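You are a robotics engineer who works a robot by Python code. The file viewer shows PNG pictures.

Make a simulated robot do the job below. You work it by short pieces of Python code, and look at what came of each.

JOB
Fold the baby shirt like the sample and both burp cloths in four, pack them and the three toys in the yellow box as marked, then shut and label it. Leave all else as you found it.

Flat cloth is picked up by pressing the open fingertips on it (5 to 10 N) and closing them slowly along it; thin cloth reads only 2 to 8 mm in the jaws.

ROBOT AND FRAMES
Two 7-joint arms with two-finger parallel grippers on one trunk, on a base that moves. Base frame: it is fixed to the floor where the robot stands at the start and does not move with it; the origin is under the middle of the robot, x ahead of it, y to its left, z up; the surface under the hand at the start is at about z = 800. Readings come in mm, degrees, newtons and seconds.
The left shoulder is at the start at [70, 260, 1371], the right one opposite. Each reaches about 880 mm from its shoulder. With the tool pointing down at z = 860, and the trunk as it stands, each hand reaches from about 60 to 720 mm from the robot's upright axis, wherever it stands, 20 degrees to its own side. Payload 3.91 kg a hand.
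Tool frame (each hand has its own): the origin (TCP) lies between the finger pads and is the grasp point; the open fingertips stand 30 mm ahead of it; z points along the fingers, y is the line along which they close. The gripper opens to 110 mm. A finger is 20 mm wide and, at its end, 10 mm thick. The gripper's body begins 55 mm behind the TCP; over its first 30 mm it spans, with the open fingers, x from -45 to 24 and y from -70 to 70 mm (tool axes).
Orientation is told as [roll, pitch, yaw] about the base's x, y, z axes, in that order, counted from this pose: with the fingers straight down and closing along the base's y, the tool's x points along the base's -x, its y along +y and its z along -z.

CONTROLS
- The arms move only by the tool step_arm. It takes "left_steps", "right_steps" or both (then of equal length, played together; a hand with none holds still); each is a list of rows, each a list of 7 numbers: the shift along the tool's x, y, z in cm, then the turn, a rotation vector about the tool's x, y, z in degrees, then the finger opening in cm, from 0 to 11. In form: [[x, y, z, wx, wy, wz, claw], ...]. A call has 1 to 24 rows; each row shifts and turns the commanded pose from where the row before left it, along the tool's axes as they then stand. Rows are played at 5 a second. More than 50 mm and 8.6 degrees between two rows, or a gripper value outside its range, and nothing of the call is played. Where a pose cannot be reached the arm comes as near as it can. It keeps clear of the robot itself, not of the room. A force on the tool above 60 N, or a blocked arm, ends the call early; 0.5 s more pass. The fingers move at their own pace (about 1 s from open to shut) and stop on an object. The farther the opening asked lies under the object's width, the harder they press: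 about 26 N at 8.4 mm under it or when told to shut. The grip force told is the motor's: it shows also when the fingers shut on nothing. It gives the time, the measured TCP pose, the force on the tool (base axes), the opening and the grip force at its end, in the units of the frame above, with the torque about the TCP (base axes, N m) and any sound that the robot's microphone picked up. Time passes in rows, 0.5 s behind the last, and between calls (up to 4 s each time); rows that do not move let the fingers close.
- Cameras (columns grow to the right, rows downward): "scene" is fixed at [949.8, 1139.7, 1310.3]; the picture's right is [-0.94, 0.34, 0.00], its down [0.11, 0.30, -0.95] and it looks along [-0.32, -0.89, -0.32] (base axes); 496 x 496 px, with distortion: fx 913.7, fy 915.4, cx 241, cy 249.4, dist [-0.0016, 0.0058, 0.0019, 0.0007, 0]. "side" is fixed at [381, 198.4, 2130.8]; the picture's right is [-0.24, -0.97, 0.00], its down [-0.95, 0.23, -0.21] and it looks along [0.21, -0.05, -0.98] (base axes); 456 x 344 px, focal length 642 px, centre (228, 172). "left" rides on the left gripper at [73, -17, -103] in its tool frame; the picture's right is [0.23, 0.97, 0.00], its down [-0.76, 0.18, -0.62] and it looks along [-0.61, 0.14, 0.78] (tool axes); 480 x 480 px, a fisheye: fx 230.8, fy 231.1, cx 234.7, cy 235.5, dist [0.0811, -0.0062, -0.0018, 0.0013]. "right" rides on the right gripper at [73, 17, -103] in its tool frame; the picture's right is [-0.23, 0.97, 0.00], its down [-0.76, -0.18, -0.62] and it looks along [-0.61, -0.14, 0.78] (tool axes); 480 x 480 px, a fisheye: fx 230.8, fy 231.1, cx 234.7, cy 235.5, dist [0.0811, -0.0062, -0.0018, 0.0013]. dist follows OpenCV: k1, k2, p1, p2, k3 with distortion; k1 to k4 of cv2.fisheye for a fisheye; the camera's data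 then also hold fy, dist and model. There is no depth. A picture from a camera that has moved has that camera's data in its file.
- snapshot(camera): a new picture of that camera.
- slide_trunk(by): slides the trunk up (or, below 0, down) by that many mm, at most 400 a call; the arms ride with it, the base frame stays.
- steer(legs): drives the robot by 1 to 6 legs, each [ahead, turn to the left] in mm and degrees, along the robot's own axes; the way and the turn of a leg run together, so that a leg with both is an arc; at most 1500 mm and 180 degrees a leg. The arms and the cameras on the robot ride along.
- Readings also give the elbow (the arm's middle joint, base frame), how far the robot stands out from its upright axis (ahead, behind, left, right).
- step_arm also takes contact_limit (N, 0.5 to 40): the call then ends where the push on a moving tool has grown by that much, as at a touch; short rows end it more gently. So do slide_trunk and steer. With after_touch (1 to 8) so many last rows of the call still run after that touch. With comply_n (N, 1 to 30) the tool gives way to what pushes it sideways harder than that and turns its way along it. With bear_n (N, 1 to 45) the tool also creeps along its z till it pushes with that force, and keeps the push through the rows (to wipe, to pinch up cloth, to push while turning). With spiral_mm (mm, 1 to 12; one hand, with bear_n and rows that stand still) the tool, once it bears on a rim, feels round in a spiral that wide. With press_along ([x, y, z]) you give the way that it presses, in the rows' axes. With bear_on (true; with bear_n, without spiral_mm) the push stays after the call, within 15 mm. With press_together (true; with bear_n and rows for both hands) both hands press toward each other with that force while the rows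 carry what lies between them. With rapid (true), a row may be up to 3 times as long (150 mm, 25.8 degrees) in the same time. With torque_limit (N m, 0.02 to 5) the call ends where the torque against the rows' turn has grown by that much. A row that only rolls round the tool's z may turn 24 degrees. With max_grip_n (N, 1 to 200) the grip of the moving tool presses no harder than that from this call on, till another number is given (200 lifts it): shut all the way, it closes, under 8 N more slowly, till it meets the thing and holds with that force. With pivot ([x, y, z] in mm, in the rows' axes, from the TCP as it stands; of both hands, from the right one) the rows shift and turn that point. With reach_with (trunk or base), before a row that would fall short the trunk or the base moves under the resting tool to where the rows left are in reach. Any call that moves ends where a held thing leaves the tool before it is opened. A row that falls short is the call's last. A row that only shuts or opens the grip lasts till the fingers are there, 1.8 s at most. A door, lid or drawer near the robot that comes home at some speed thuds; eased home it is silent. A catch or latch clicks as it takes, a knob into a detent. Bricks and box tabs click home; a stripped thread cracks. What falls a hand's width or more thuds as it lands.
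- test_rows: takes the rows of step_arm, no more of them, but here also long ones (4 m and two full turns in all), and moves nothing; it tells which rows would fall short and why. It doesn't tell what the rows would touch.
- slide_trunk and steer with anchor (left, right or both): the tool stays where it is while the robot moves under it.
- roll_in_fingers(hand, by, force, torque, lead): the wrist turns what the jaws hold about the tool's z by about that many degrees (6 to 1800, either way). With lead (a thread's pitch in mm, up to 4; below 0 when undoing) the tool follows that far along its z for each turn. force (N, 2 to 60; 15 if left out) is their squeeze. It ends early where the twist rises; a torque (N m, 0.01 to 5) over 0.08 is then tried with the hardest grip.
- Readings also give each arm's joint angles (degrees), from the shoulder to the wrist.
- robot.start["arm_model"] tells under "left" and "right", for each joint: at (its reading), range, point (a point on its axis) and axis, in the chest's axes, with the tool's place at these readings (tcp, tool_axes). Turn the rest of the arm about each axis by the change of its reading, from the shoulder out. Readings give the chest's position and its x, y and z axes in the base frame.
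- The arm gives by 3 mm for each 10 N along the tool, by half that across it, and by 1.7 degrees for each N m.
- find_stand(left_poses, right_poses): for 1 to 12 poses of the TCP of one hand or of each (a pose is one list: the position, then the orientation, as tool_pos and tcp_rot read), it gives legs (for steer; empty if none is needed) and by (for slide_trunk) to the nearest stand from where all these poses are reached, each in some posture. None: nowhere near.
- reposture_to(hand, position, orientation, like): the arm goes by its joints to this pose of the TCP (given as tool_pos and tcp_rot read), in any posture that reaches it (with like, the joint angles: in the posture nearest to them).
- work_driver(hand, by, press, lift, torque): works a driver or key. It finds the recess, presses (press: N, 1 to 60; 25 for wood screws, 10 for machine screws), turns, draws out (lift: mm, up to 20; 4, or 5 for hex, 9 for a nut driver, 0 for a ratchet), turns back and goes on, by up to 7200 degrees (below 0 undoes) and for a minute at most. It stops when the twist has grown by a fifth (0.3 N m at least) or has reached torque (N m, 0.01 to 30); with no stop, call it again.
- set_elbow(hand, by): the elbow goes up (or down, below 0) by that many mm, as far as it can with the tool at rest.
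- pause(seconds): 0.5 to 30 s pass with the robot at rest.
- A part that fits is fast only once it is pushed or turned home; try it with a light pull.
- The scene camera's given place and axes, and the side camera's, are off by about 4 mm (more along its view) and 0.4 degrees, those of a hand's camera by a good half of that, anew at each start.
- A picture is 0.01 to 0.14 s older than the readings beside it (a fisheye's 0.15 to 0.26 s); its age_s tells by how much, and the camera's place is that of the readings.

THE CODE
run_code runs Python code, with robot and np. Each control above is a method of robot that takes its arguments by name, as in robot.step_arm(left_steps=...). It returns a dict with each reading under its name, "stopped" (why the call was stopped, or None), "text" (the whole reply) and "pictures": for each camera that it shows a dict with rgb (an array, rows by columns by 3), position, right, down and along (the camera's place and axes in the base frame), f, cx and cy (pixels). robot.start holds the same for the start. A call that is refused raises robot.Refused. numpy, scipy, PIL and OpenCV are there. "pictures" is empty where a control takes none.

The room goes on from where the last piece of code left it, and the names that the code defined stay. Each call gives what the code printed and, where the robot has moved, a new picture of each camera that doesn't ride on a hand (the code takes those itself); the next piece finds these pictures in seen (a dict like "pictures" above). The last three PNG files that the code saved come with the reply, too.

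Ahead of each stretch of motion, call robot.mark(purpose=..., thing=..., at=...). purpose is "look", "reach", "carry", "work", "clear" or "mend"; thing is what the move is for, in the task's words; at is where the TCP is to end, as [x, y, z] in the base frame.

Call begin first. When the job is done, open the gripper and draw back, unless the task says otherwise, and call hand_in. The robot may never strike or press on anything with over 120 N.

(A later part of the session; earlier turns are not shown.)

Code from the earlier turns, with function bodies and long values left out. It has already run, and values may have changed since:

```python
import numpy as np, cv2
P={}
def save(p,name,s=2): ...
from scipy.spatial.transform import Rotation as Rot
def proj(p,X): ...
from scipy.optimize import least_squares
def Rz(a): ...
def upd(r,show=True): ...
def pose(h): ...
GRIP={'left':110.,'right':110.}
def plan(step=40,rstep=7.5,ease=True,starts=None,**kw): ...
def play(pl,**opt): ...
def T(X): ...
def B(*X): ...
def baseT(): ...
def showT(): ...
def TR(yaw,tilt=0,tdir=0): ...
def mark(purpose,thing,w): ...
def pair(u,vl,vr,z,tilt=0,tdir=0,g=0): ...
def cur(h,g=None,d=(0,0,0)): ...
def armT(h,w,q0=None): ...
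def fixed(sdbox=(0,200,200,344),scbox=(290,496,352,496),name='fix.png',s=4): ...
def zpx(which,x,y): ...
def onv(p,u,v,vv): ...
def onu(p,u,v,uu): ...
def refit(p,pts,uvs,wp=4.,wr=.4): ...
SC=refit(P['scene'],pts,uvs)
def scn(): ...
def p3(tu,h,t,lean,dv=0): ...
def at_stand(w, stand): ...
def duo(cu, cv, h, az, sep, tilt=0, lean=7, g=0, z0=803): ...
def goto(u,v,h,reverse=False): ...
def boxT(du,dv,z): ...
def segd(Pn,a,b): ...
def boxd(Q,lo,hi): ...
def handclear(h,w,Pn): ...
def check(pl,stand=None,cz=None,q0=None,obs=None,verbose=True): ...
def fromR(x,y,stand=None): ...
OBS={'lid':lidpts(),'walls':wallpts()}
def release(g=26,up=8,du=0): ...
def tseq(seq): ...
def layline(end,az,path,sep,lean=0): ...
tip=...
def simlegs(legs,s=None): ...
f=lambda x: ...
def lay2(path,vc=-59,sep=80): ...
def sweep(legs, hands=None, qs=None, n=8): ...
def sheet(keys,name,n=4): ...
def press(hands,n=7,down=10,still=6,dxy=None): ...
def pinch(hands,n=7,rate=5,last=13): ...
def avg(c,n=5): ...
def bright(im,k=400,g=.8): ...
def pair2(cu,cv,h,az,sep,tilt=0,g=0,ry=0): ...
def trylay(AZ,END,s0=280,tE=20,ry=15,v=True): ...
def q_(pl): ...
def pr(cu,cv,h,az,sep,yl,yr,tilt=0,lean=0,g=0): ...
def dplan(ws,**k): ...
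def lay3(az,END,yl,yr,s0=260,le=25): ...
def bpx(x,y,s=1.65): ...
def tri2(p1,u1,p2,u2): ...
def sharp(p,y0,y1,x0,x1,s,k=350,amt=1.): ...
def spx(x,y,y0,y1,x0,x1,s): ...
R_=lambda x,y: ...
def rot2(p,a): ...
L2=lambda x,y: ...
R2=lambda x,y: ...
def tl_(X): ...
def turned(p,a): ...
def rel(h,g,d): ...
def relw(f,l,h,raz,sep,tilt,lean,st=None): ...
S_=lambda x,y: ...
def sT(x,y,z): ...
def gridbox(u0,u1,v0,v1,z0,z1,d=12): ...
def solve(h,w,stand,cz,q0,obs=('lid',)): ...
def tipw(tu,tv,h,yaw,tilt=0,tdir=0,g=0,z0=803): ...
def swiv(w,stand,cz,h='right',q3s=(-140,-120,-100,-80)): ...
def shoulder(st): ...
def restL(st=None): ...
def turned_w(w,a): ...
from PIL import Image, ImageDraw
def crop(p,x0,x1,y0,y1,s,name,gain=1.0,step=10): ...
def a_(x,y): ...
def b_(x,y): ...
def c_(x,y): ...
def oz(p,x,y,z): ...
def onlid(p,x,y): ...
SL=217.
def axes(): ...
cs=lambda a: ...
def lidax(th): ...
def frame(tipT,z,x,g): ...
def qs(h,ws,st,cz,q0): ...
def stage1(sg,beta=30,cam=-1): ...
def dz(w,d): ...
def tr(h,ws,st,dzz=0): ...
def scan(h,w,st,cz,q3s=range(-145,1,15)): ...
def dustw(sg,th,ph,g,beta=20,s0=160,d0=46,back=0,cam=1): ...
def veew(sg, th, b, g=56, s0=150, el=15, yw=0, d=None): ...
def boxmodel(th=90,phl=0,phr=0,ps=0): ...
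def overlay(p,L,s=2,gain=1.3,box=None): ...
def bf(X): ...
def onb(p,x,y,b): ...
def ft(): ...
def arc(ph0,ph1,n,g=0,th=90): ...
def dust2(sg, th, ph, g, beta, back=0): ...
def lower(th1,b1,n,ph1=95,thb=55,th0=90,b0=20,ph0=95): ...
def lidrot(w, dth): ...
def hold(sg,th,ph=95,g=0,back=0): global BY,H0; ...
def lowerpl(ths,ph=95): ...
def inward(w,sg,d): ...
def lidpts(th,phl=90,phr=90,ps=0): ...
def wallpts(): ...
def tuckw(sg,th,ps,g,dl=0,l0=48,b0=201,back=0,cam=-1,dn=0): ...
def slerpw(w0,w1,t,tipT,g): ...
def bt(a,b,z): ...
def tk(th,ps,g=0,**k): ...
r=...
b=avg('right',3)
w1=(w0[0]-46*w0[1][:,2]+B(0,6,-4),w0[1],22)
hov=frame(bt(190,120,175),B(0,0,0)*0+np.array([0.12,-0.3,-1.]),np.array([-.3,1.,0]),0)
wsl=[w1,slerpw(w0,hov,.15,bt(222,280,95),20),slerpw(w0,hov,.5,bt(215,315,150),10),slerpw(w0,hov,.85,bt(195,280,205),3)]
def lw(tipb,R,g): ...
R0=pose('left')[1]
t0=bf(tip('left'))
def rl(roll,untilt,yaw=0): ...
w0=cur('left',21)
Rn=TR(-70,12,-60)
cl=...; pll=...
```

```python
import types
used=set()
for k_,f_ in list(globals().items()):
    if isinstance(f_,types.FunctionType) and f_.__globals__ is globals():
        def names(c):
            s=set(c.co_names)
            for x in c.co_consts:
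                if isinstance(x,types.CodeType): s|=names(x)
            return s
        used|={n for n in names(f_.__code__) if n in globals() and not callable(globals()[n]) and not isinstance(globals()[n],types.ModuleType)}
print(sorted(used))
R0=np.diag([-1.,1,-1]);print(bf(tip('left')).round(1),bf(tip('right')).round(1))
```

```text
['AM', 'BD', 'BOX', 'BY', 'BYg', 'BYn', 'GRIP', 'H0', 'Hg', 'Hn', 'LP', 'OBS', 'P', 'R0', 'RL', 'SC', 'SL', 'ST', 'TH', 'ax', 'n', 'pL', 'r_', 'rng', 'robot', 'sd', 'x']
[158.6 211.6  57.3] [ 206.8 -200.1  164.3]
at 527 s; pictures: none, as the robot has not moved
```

```python
RL0=pose('left')[1]
def rl(roll,untilt,yaw=0):
    a_x=B(*axes()[1]);return Rz(yaw)@Rot.from_rotvec(a_x*np.radians(untilt)).as_matrix()@RL0@Rot.from_rotvec([0,0,np.radians(roll)]).as_matrix()
w0=cur('left',21)
Rn=TR(-70,12,-60);cand={}
for name,ws in {
 'a':[lw((192,215,72),rl(8,0),22),lw((205,255,80),rl(25,3),22),lw((205,300,105),rl(45,15),18),lw((200,300,160),Rn,8)],
 'b':[lw((192,215,72),rl(8,0),22),lw((205,265,78),rl(30,0),22),lw((200,310,100),rl(50,20),18),lw((195,300,160),Rn,8)],
 'c':[lw((190,215,64),rl(8,2),22),lw((198,265,66),rl(25,10),22),lw((195,310,90),rl(45,28),18),lw((195,300,160),Rn,8)],
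 'e':[lw((190,215,60),rl(4,6),22),lw((196,265,60),rl(10,20),22),lw((195,310,90),rl(35,38),18),lw((195,300,160),Rn,8)]}.items():
    pll=plan(left=ws,starts={'left':w0},rstep=8.3);cand[name]=pll;print(name,len(pll['left']),q_(pll)[:200])
    cl=[min(handclear('left',w,OBS['lid']).items(),key=lambda x:x[1]) for w in pll['left']];print([(k[0],round(v)) for k,v in cl],round(min(min(handclear('left',w,OBS['walls']).values()) for w in pll['left'])))
```

```text
a 13 left hand would fall short: row 5, 6, 7, 8, 9, 10, 11, 12, 13 (row 5: joint 3, 7 at its end (1 is at the shoulder); short by 9.0 mm and 3.0 degrees; another posture of the arm reaches the last pose; w
[('f', 5), ('f', 15), ('f', 20), ('f', 27), ('b', 31), ('b', 38), ('b', 43), ('b', 47), ('b', 54), ('b', 62), ('f', 70), ('f', 68), ('f', 68)] 58
b 13 left hand would fall short: row 5, 6, 7, 8, 9, 10, 11, 12, 13 (row 5: joint 3, 7 at its end (1 is at the shoulder); short by 4.0 mm and 1.0 degrees; another posture of the arm reaches the last pose; w
[('f', 5), ('f', 15), ('f', 19), ('f', 26), ('f', 38), ('b', 43), ('b', 47), ('b', 47), ('b', 51), ('b', 58), ('b', 69), ('f', 69), ('f', 68)] 59
c 12 left hand would fall short: row 4, 5, 6, 7 (row 4: joint 3, 7 at its end (1 is at the shoulder); short by 24.0 mm and 8.0 degrees; another posture of the arm reaches the last pose; with reach_with the
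[('f', 5), ('f', 11), ('f', 10), ('f', 24), ('b', 33), ('b', 43), ('b', 43), ('b', 48), ('b', 57), ('b', 66), ('f', 69), ('f', 68)] 55
e 13 every row is in reach
[('f', 5), ('f', 9), ('f', 8), ('b', 17), ('b', 15), ('b', 16), ('b', 23), ('b', 32), ('b', 43), ('b', 53), ('b', 66), ('f', 69), ('f', 68)] 52
at 527 s; pictures: scene, side
```

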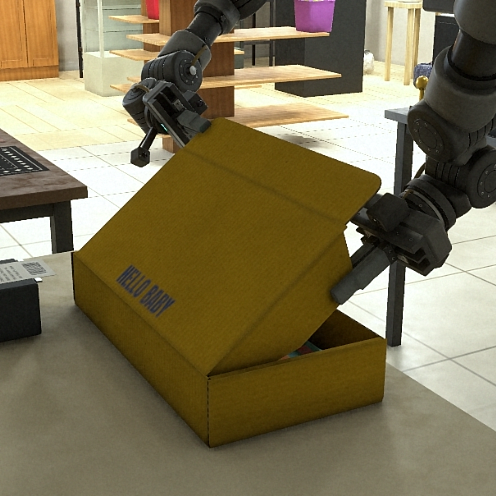

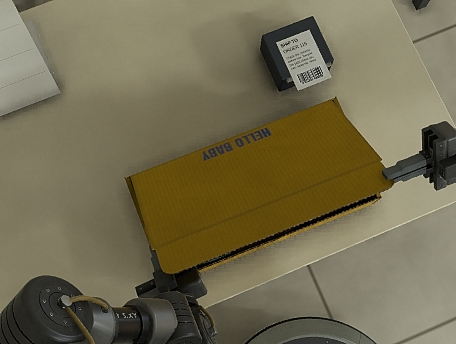

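```python
ws=[lw((194,216,58),rl(4,6),22),lw((202,268,54),rl(10,20),22),lw((198,315,88),rl(35,38),18),lw((185,305,160),Rn,8)]
pll=plan(left=ws,starts={'left':w0},rstep=8.3);t=q_(pll);print(len(pll['left']),t[:200])
if 'every row' not in t: pll=cand['e'];t=q_(pll)
cl=[min(handclear('left',w,OBS['lid']).items(),key=lambda x:x[1]) for w in pll['left']];print([(k[0],round(v)) for k,v in cl])
check({'left':pll['left'][3:]})
if 'every row' in t:
    mark('clear','left side flap of the lid',pll['left'][-1])
    r=robot.step_arm(left_steps=[[0,0,0,0,0,0,2.1]]);GRIP['left']=21;upd(r,False);print(ft())
    r=play(pll);print(ft())
    a=avg('left',3);P['l122']=a;overlay(a,boxmodel(38.2,90,90)).save('left.png')
FR0=ft()
```

```text
13 every row is in reach
[('f', 5), ('f', 10), ('f', 11), ('b', 26), ('b', 23), ('b', 23), ('b', 28), ('b', 36), ('b', 48), ('b', 56), ('b', 68), ('f', 73), ('f', 73)]
left err 0 {'lid': (23, 'body', 1), 'walls': (53, 'fing', 0), 'disp': (477, 'fing', 0), 'table': (128, 'fing', 0)} q [114, 41, -145, 113, -36, 1, 87] elbow [ 408.  501. 1487.]
{'left': ([-0.2, -0.0, 0.0], [-0.006, 0.05, 0.0]), 'right': ([1.1, -2.8, 3.1], [0.351, 0.095, -0.12])}
t 530.0 stopped: stopped in row 6 (right hand): the held thing left the tool; the commanded pose is now the measured one base [31.2, 27.5, 6.3] chest [32.3, 29.3, 1387.3]
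  left [465.4, 376.2, 974.6] [9.0, -25.2, -14.8] F [0.4, 0.3, 0.0] gap 21.1 0.0 q [88, 44, -130, 120, -40, -45, 133] el [331.0, 572.0, 1356.0]
  right [538.8, -150.4, 1045.9] [-90.3, -38.1, -172.4] F [-0.4, -2.5, 2.0] gap 0.0 20.4 q [52, 53, -93, 81, 3, 63, 0] el [358.0, -481.0, 1231.0]
  > left joints allow a turn about the tool's z of: [310.0, -40.0]
  > stopped in row 6 (right hand): the held thing left the tool; the commanded pose is now the measured one
{'left': ([-0.4, 0.2, 0.0], [0.032, 0.065, -0.02]), 'right': ([0.7, -2.4, 2.0], [0.317, 0.041, -0.12])}
at 530 s; pictures: scene, side, left.png
```

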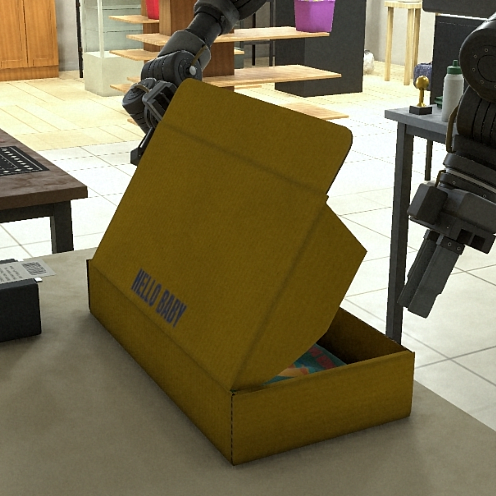

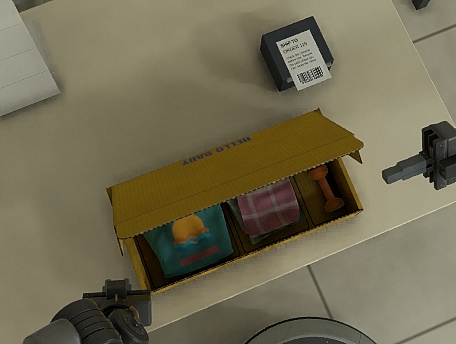

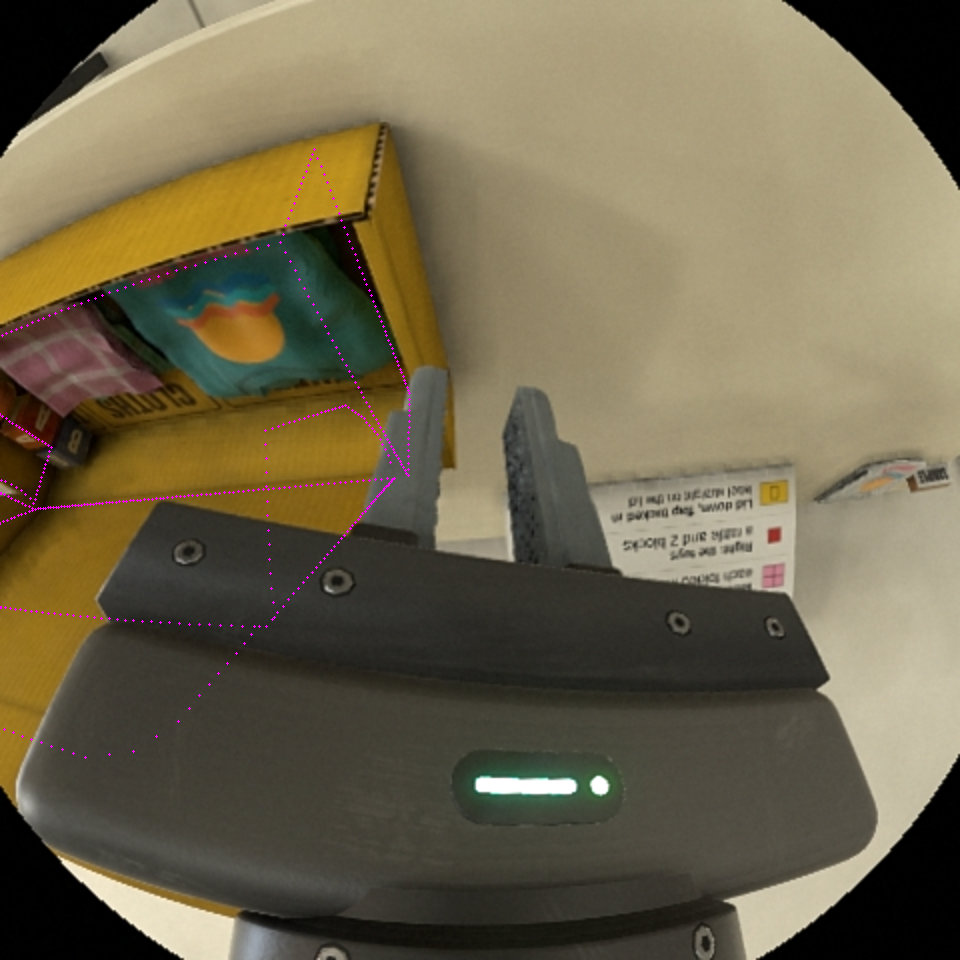

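```python
showT();print(bf(tip('left')).round())
sd=avg('side',6);sq=dict(SC);sq['rgb']=avg('scene',6)['rgb'];P['s123']=sd;P['sc123']=sq
b=avg('right',4);P['r123']=b;a=avg('left',4);P['l123']=a
crop(sq,70,440,60,480,3,'a.png',1.7,20)
crop(sd,90,400,90,310,4,'b.png',1.5,20)
save(b,'r.png',2)
```

```text
baseT [35.  22.5 -2.4] chest z 1387.3
  T left [516.9 301.5 974.6] [  9.  -25.2 -23.5] elbow [ 414.  515. 1356.]
  T right [ 509.9 -230.2 1045.9] [-90.3 -38.1 178.9] elbow [ 281. -530. 1231.]
[199. 300.  66.]
at 530 s; pictures: a.png, b.png, r.png
```

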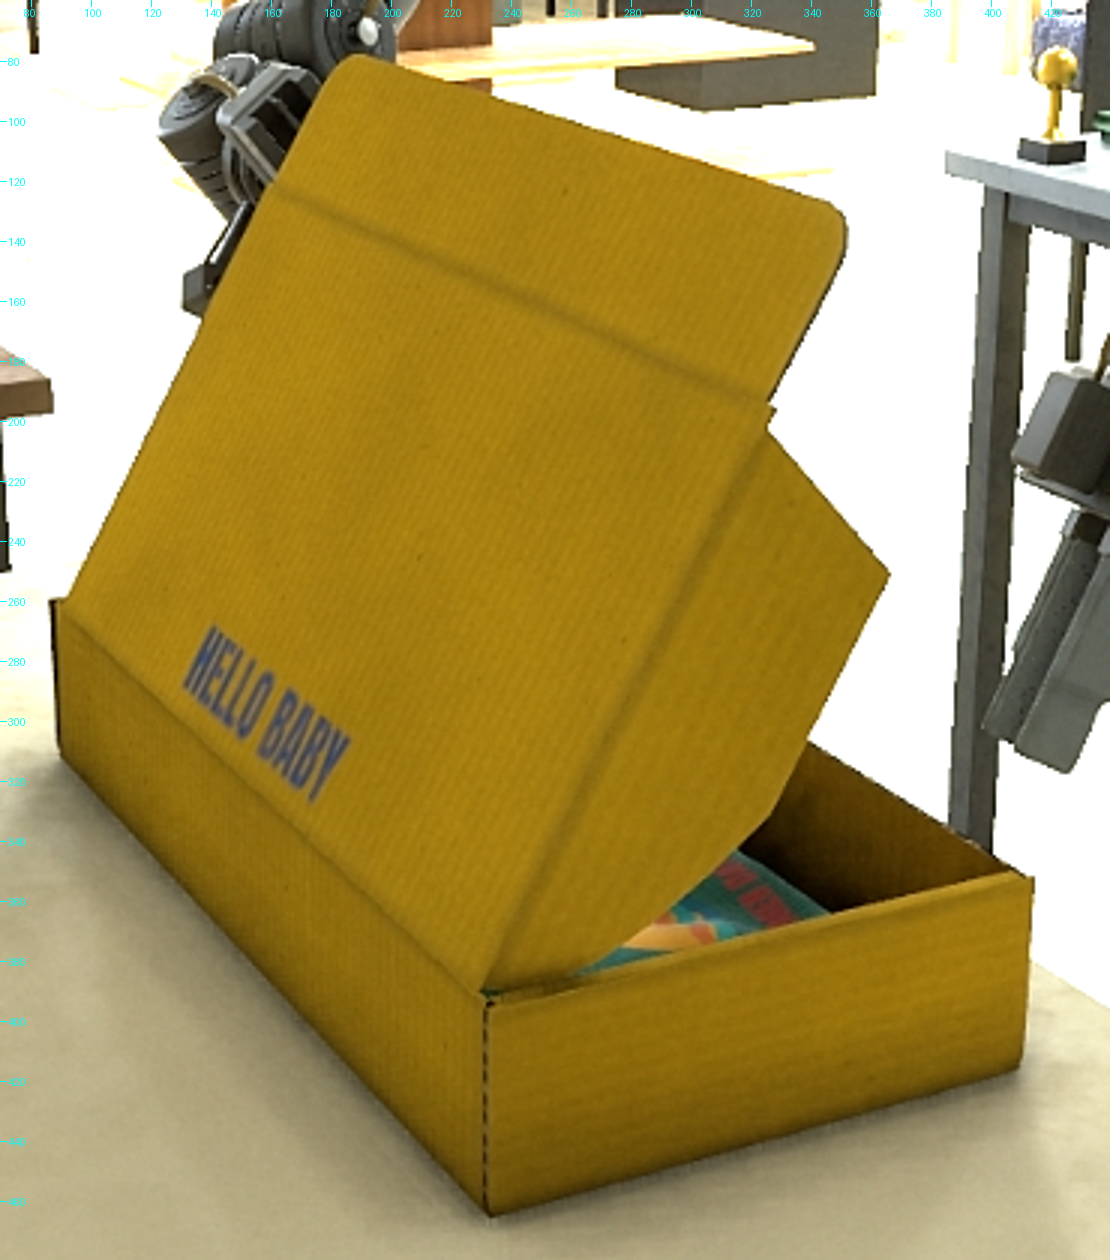

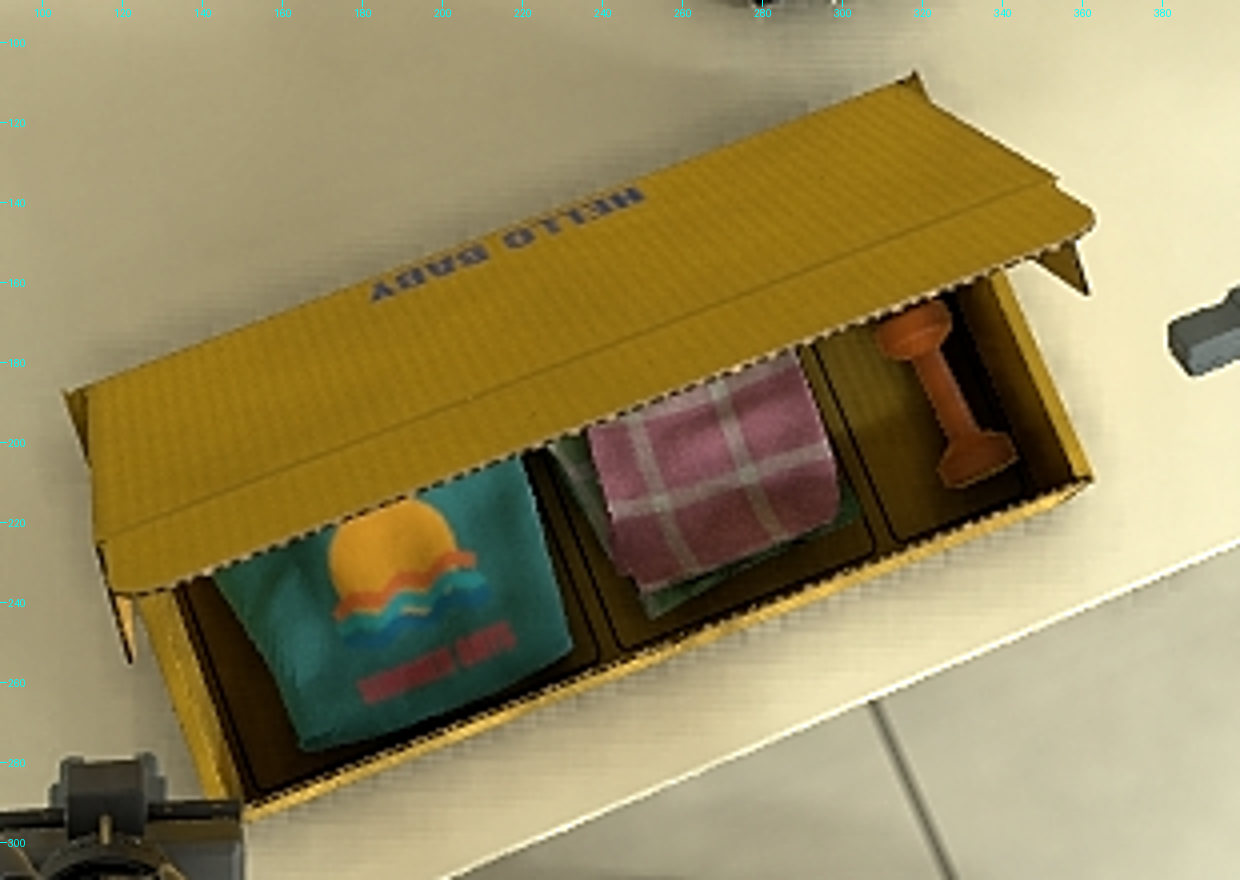

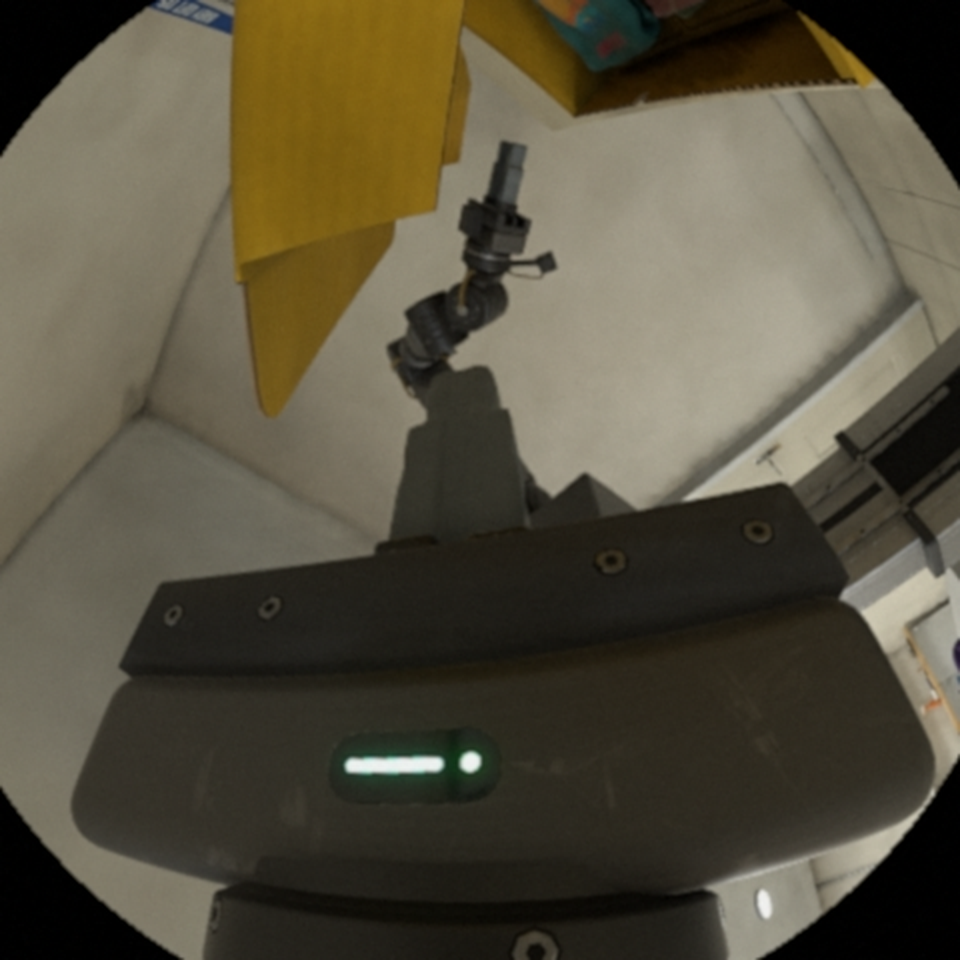

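```python
def mpt(k,x):
    hu,hv,by,th,phl,phr,ps=x[:7];Q=Rz(by);A=Q@np.array([-1.,0,0]);Bv=Q@np.array([0,1.,0]);Z=np.array([0,0,1.]);H=np.array([hu,hv,882.])
    c,s=cs(th);es=c*A+s*Z;en=s*A-c*Z
    if k[0]=='box': return H+k[1]*A+k[2]*Bv+k[3]*Z
    if k[0]=='lid': return H+k[1]*es+k[2]*Bv+k[3]*en
    if k[0]=='tuck': c,s=cs(ps);return H+SL*es+k[1]*(c*es+s*en)+k[2]*Bv+k[3]*(-s*es+c*en)
    sg=k[1];c,s=cs(phl if sg>0 else phr);return H+sg*218*Bv+k[2]*es+k[3]*(c*sg*Bv+s*en)+1.5*(s*sg*Bv-c*en)
def fitbox(obs,x0,free=(0,1,2,3,4,5)):
    x0=np.array(x0,float);free=list(free)
    def full(y): x=x0.copy();x[free]=y[:len(free)];return x
    def f(y):
        x=full(y);off=np.r_[y[-2:],0];o=[]
        for p,k,px in obs:
            X=mpt(k,x)+(off if p.get('model') not in('fisheye','radial') else 0);d=np.linalg.norm(B(*X)-p['position'])
            o+=list((proj(p,B(*X))-px)*(0.5 if p.get('model')=='fisheye' else 1))
        return np.r_[o,(y[-2:]-[1,6])*.1]
    s=least_squares(f,np.r_[x0[free],1,6]);print(full(s.x).round(1),'side off',s.x[-2:].round(1),'res',np.round(s.fun[:-2],1).tolist());return full(s.x)
sA=lambda X,Y:(70+X/3-.5,60+Y/3-.5);sB=lambda X,Y:(90+X/4-.5,90+Y/4-.5);h2=lambda X,Y:(X/2-.5,Y/2-.5)
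obs=[(sq,('box',-3,230,-81),sA(490,1216)),(sq,('box',224,230,-81),sA(1021,1066)),(sq,('box',224,230,-2),sA(1033,878)),(sq,('box',-3,-230,-81),sA(62,755)),(sq,('box',-3,-230,-2),sA(50,601)),
(sq,('lid',217,220.5,0),sA(775,409)),(sq,('dust',1,186,67),sA(890,574)),(sq,('lid',217,-220.5,-3),sA(266,182)),
(sd,('box',-3,230,-2),sB(64,390)),(sd,('box',-3,-230,-2),sB(917,72)),(sd,('box',224,-230,-2),sB(1095,480)),(sd,('lid',217,220.5,-2),sB(97,541)),(sd,('lid',217,-220.5,-2),sB(1059,179)),(sd,('dust',1,186,67),sB(131,664)),(sd,('dust',-1,186,67),sB(1089,295)),
(b,('dust',-1,186,67),h2(436,208)),(b,('lid',217,-220.5,-3),h2(237,281)),(b,('dust',1,186,67),h2(459,162)),
(a,('box',224,230,-81),h2(386,124)),(a,('box',224,230,-2),h2(372,216)),(a,('box',-3,230,-2),h2(456,467))]
xf=fitbox(obs,[705,35,-1.4,57,90,90,0])
```

```text
[714.   35.2  -1.6  59.1  82.4  83.4   0. ] side off [-1.   5.3] res [-1.9, 0.3, 0.4, 0.7, 0.9, -0.4, -1.9, -0.8, -0.7, -1.0, 1.7, 1.2, -0.8, 0.3, -0.4, 0.5, 0.2, -0.3, 1.0, -0.0, 1.0, 1.0, -2.1, 0.6, 1.2, -0.3, -0.8, -1.2, -0.1, 0.1, -0.1, 0.6, -1.1, 1.2, 0.6, 0.1, 0.5, -1.3, -0.1, -2.5, -0.0, 0.3]
at 530 s; pictures: none, as the robot has not moved
```

```python
H0=np.array([xf[0],xf[1],882.]);BY=xf[2];TH0=59.
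OBS['lid']=lidpts(TH0);OBS['walls']=wallpts()
def vee(sg,b,g=56,th=None,s0=160,el=10,d=19): return veew(sg,TH0 if th is None else th,b,g,s0,el,0,d)
print(bf(tip('left')).round(),bf(tip('right')).round())
wL=cur('left');wR=cur('right');pL_=vee(1,262);pR_=vee(-1,262)
wl=[slerpw(wL,pL_,.3,bt(175,290,95),35),slerpw(wL,pL_,.75,bt(125,285,120),52),pL_]
wr=[slerpw(wR,pR_,.3,bt(175,-266,152),25),slerpw(wR,pR_,.75,bt(125,-270,135),50),pR_]
pl=plan(left=wl,right=wr,rstep=8.3);print(len(pl['left']),q_(pl));check(pl)
pk={'left':[vee(1,b) for b in(240,220,205,191)],'right':[vee(-1,b) for b in(240,220,205,191)]}
print(q_({h:pl[h]+pk[h] for h in pl}))
```

```text
[191. 260.  66.] [ 197. -241.  164.]
14 every row is in reach
left err 0 {'lid': (41, 'fing', 13), 'walls': (68, 'fing', 0), 'disp': (491, 'fing', 13), 'table': (125, 'cam', 13)} q [56, 44, -103, 47, 32, 76, 48] elbow [ 362.  512. 1217.]
right err 0 {'lid': (41, 'fing', 13), 'walls': (104, 'fing', 13), 'disp': (192, 'cam', 13), 'table': (125, 'cam', 12)} q [57, 43, -92, 59, -8, 65, 17] elbow [ 334. -484. 1224.]
every row is in reach
at 530 s; pictures: scene, side
```

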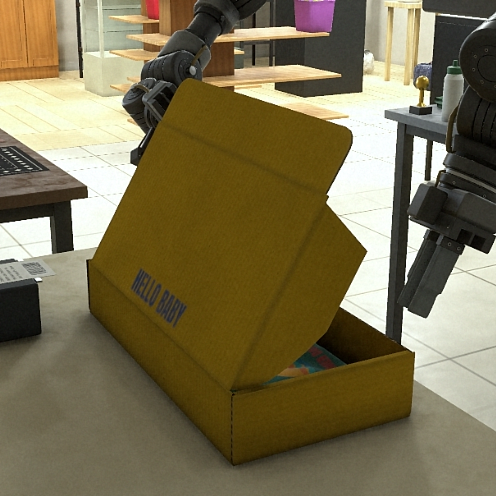

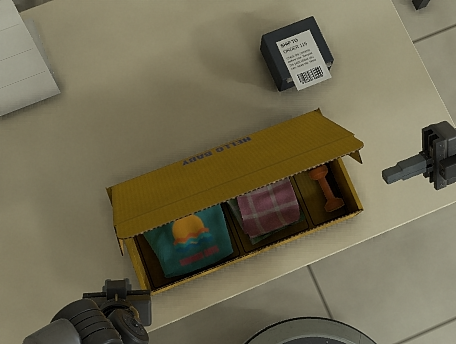

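```python
mark('mend','side flaps of the yellow box lid',vee(-1,191))
r=play(pl);F0=ft();print(F0)
a=avg('left',3);b=avg('right',3);P['l124']=a;P['r124']=b
overlay(a,boxmodel(TH0,82.4,83.4)).save('left.png');overlay(b,boxmodel(TH0,82.4,83.4)).save('right.png')
```

```text
t 533.2 stopped: None base [31.2, 27.5, 6.3] chest [31.7, 30.0, 1386.3]
  left [563.4, 419.6, 1013.8] [73.8, -57.5, -153.8] F [0.3, -0.3, -0.7] gap 54.1 0.0 q [56, 45, -104, 49, 30, 75, 46] el [280.0, 568.0, 1220.0]
  right [635.8, -158.5, 1013.8] [-74.0, -57.4, 168.7] F [-0.4, -2.5, 1.9] gap 54.8 0.1 q [57, 43, -92, 59, -9, 66, 16] el [404.0, -427.0, 1224.0]
  > left joints allow a turn about the tool's z of: [230.0, -210.0]
  > right joints allow a turn about the tool's z of: [220.0, -270.0]
{'left': ([-0.3, -0.3, -0.7], [0.019, 0.012, -0.03]), 'right': ([0.7, -2.4, 1.9], [0.248, 0.031, -0.09])}
at 533 s; pictures: scene, side, left.png, right.png
```

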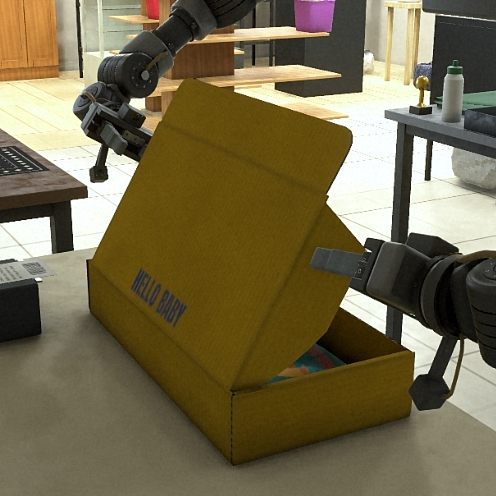

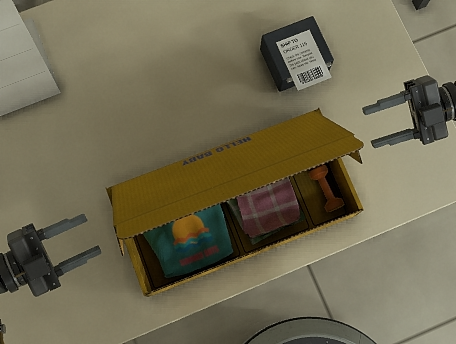

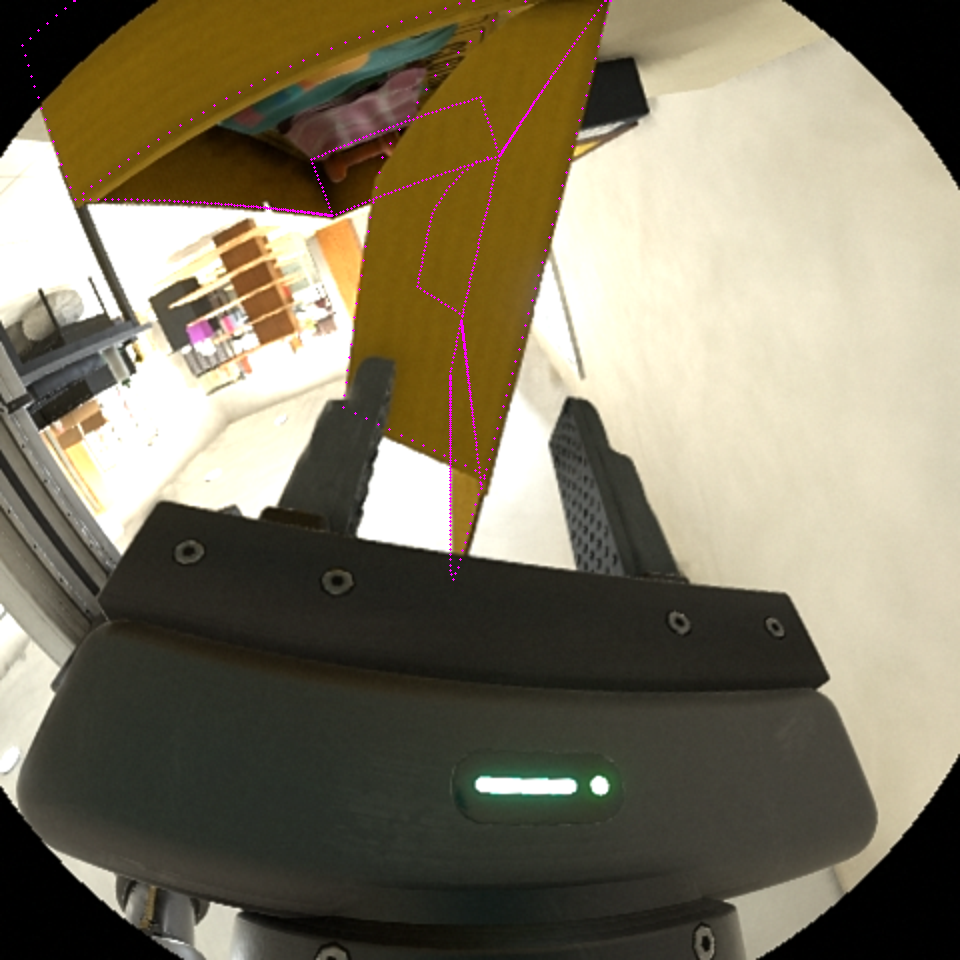

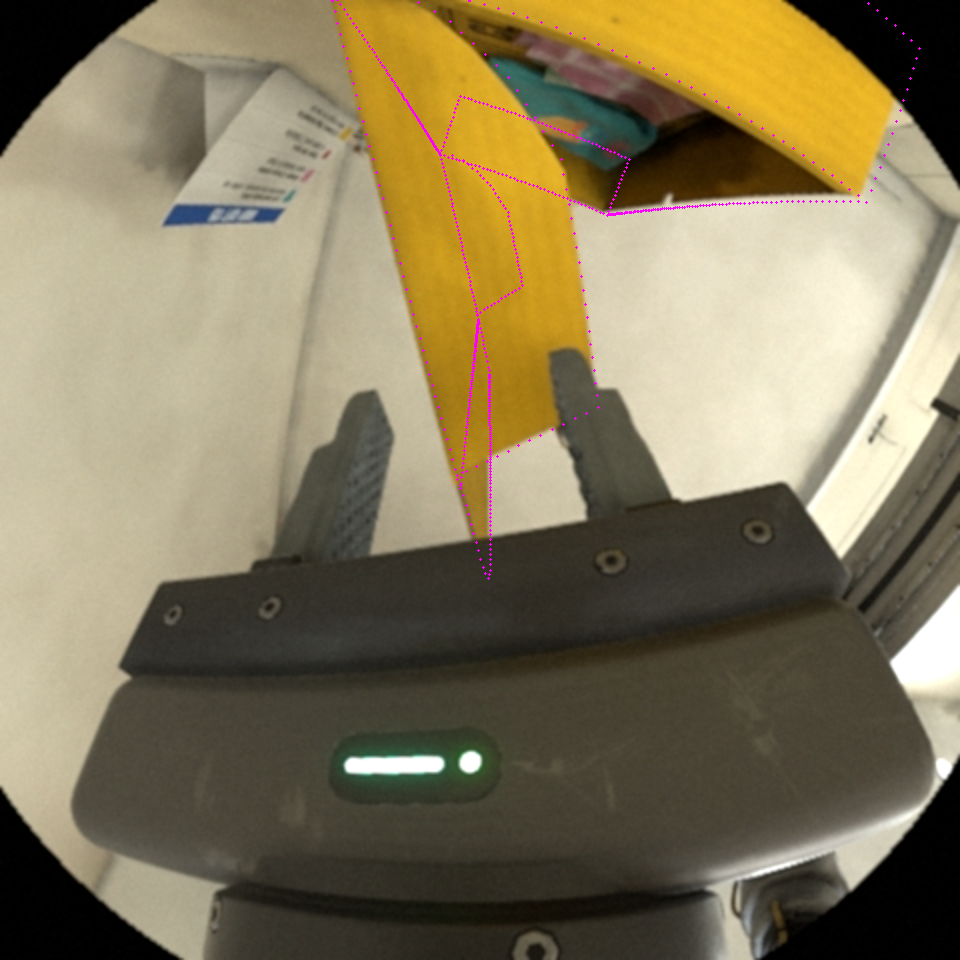

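```python
mark('work','side flaps of the yellow box lid',vee(-1,190))
pk={h:[vee(sg,b_) for b_ in(250,235,222,211,201,194,190)] for h,sg in(('left',1),('right',-1))}
r=play(pk);print(ft())
a=avg('left',2);b=avg('right',2);P['l125']=a;P['r125']=b
im=np.hstack([np.array(overlay(a,boxmodel(TH0,121,121),s=2,box=(120,330,0,300))),np.array(overlay(b,boxmodel(TH0,121,121),s=2,gain=1,box=(150,360,0,300)))]);Image.fromarray(im).save('a.png')
mark('clear','side flaps of the yellow box lid',vee(-1,245))
pk={h:[vee(sg,b_) for b_ in(198,212,230,245)] for h,sg in(('left',1),('right',-1))}
r=play(pk);print(ft())
a=avg('left',3);b=avg('right',3);P['l126']=a;P['r126']=b
im=np.hstack([np.array(overlay(a,boxmodel(TH0,93,93),s=3,box=(120,330,0,300))),np.array(overlay(b,boxmodel(TH0,93,93),s=3,gain=1,box=(150,360,0,300)))]);Image.fromarray(im).save('b.png')
```

```text
t 535.1 stopped: None base [31.2, 27.5, 6.3] chest [31.8, 30.0, 1386.2]
  left [572.1, 349.4, 1013.8] [73.8, -57.7, -154.2] F [0.1, 2.0, -0.9] gap 57.2 0.0 q [61, 43, -111, 60, 29, 62, 43] el [297.0, 561.0, 1232.0]
  right [627.2, -88.8, 1014.0] [-73.9, -57.3, 168.2] F [-0.2, -5.4, 1.7] gap 54.8 0.1 q [56, 40, -89, 66, -9, 55, 17] el [410.0, -410.0, 1213.0]
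  > left joints allow a turn about the tool's z of: [260.0, -220.0]
  > right joints allow a turn about the tool's z of: [210.0, -250.0]
{'left': ([-0.3, 2.0, -0.9], [-0.01, -0.001, -0.09]), 'right': ([0.9, -5.3, 1.7], [0.238, 0.03, -0.03])}
t 536.5 stopped: None base [31.2, 27.5, 6.3] chest [32.1, 30.1, 1386.2]
  left [565.8, 401.7, 1013.8] [73.9, -57.7, -153.8] F [0.3, -0.4, -0.5] gap 57.2 0.1 q [58, 45, -106, 53, 28, 71, 44] el [282.0, 568.0, 1225.0]
  right [633.9, -141.7, 1013.8] [-74.0, -57.8, 167.8] F [-0.3, -2.6, 1.7] gap 54.8 0.0 q [56, 43, -90, 61, -10, 62, 16] el [403.0, -426.0, 1220.0]
  > left joints allow a turn about the tool's z of: [250.0, -210.0]
  > right joints allow a turn about the tool's z of: [220.0, -260.0]
{'left': ([-0.2, -0.4, -0.5], [-0.001, 0.01, -0.03]), 'right': ([0.6, -2.5, 1.7], [0.216, 0.047, -0.07])}
at 537 s; pictures: scene, side, a.png, b.png
```

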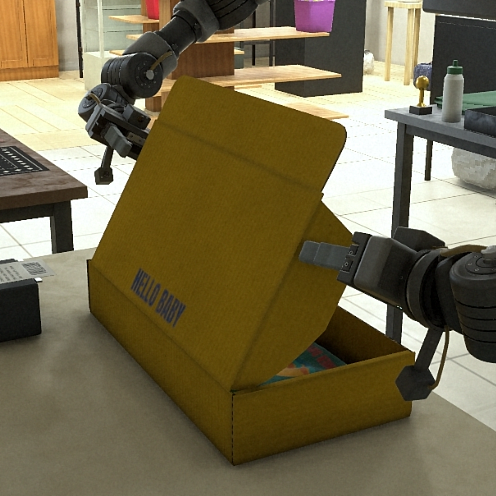

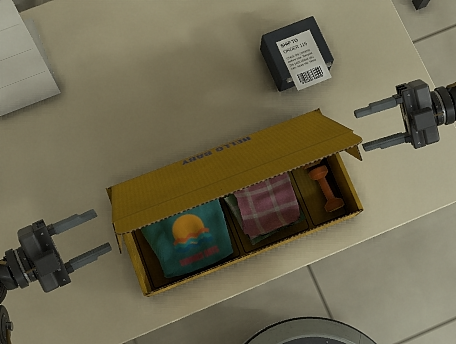

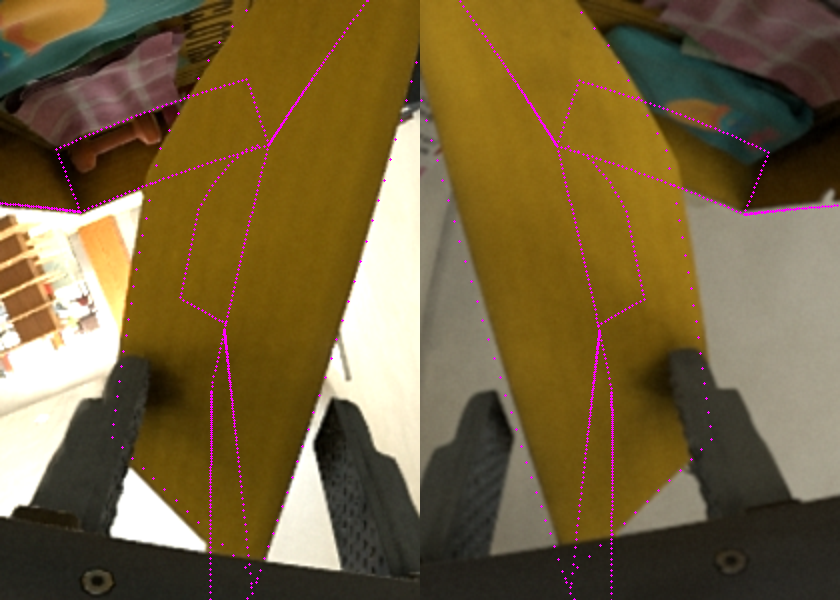

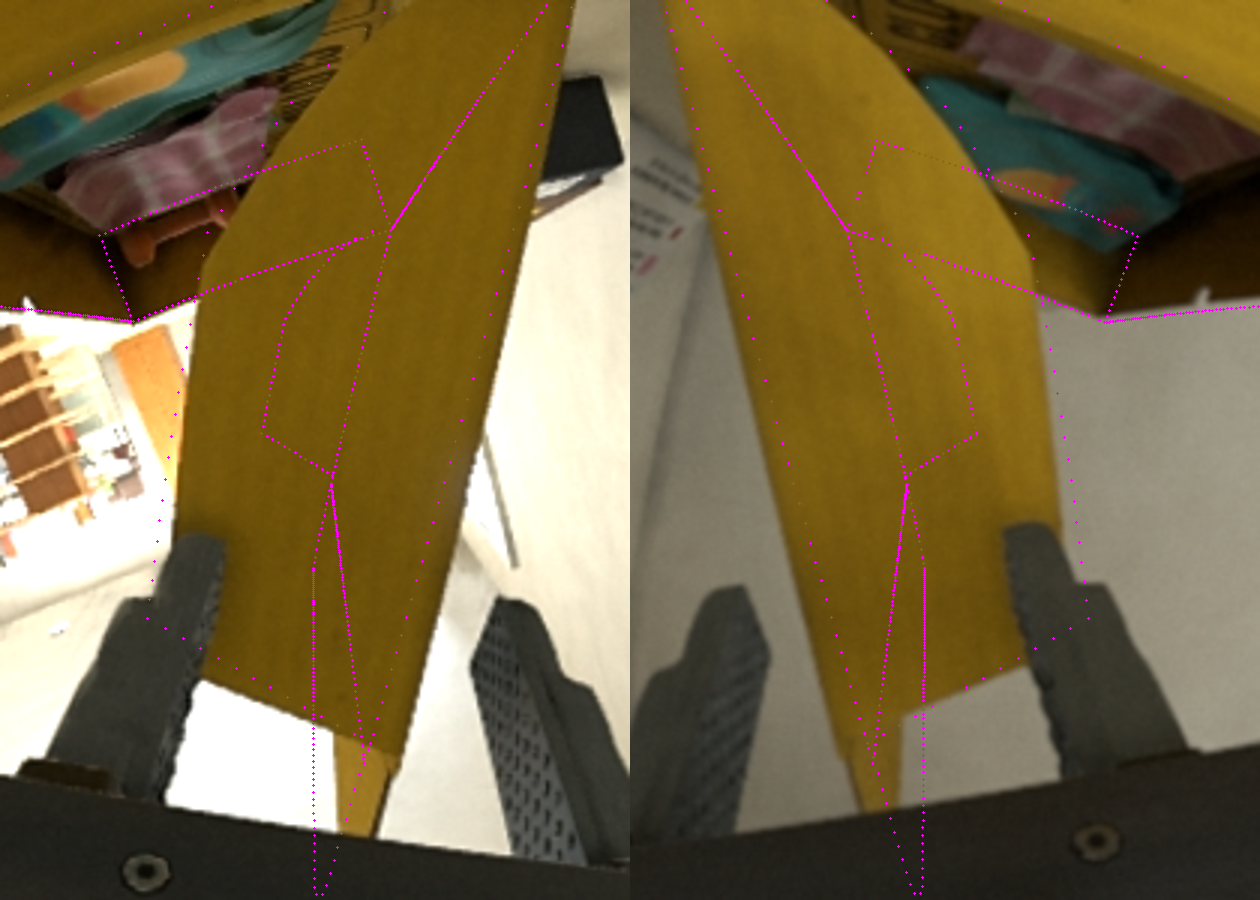

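```python
sd=avg('side',8);sq=dict(SC);sq['rgb']=avg('scene',6)['rgb'];P['s127']=sd;P['sc127']=sq
def crop2(p,boxes,s,name,gain=1.5):
    ims=[]
    for i,bx in enumerate(boxes):
        crop(p,*bx,s,'tmp.png',gain);ims.append(np.array(Image.open('tmp.png')))
    Image.fromarray(np.hstack(ims)).save(name)
crop2(sd,[(95,160,175,305),(310,375,95,225)],8,'a.png')
crop2(P['s123'],[(95,160,175,305),(310,375,95,225)],8,'b.png')
crop(sq,200,440,100,420,3,'c.png',1.7,20)
```

```text
at 537 s; pictures: tmp.png, b.png, c.png
```

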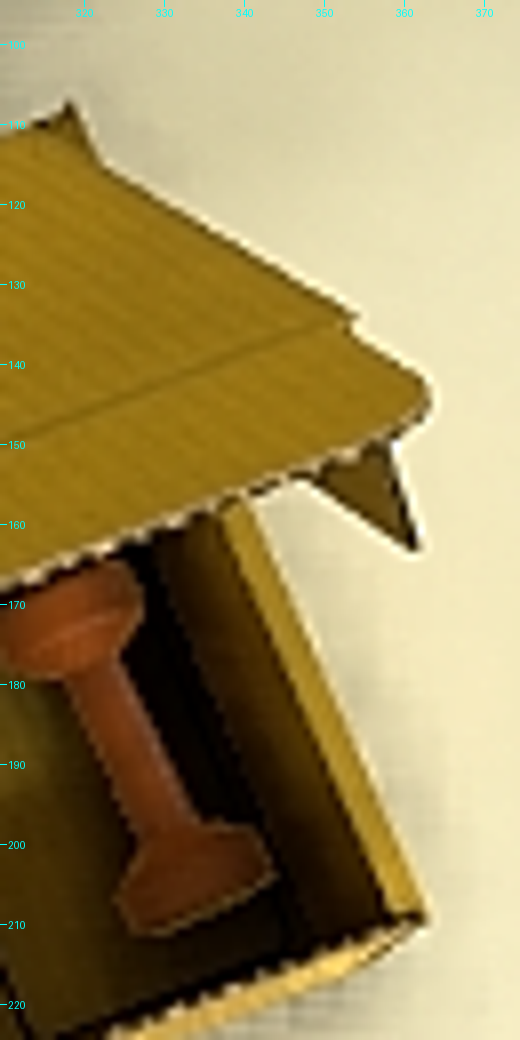

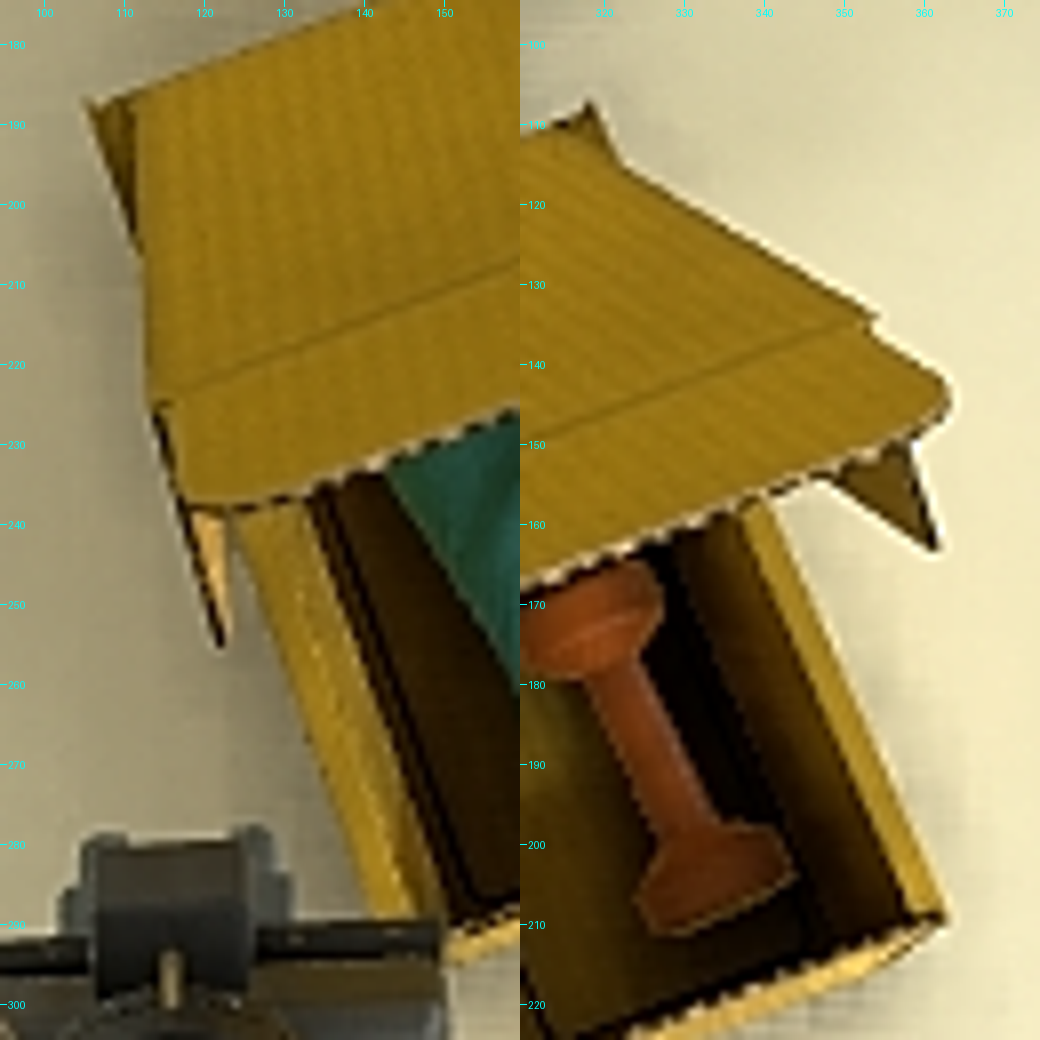

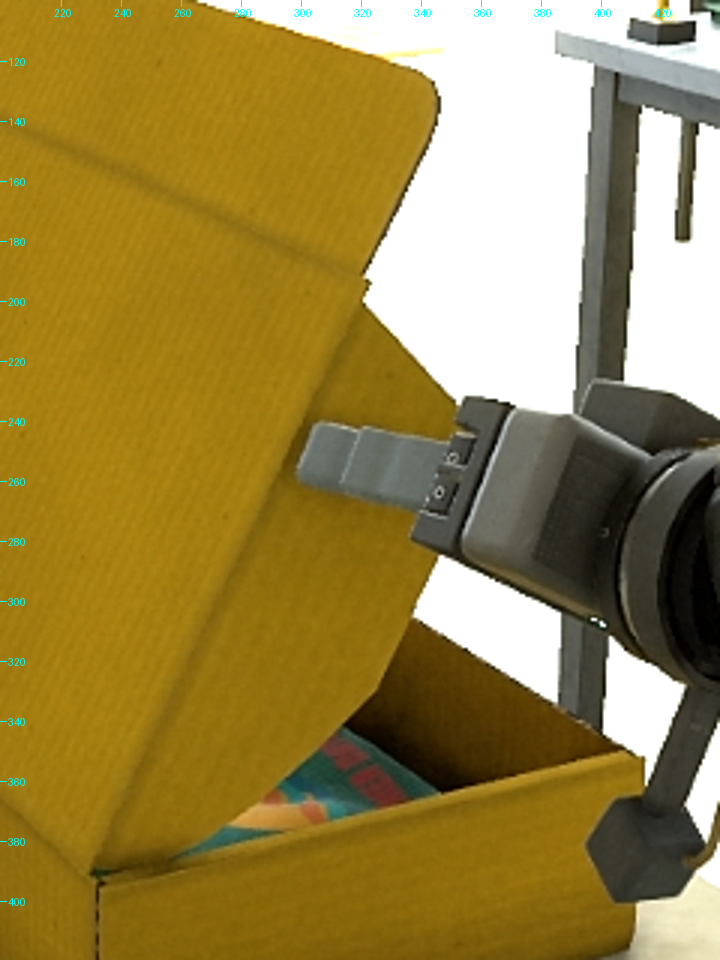

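```python
def crop2(p,boxes,s,name,gain=1.5):
    ims=[]
    for bx in boxes:
        crop(p,*bx,s,name,gain);ims.append(np.array(Image.open(name)))
    Image.fromarray(np.hstack(ims)).save(name)
crop2(sd,[(95,160,175,305),(310,375,95,225)],8,'a.png')
```

```text
at 537 s; pictures: a.png
```

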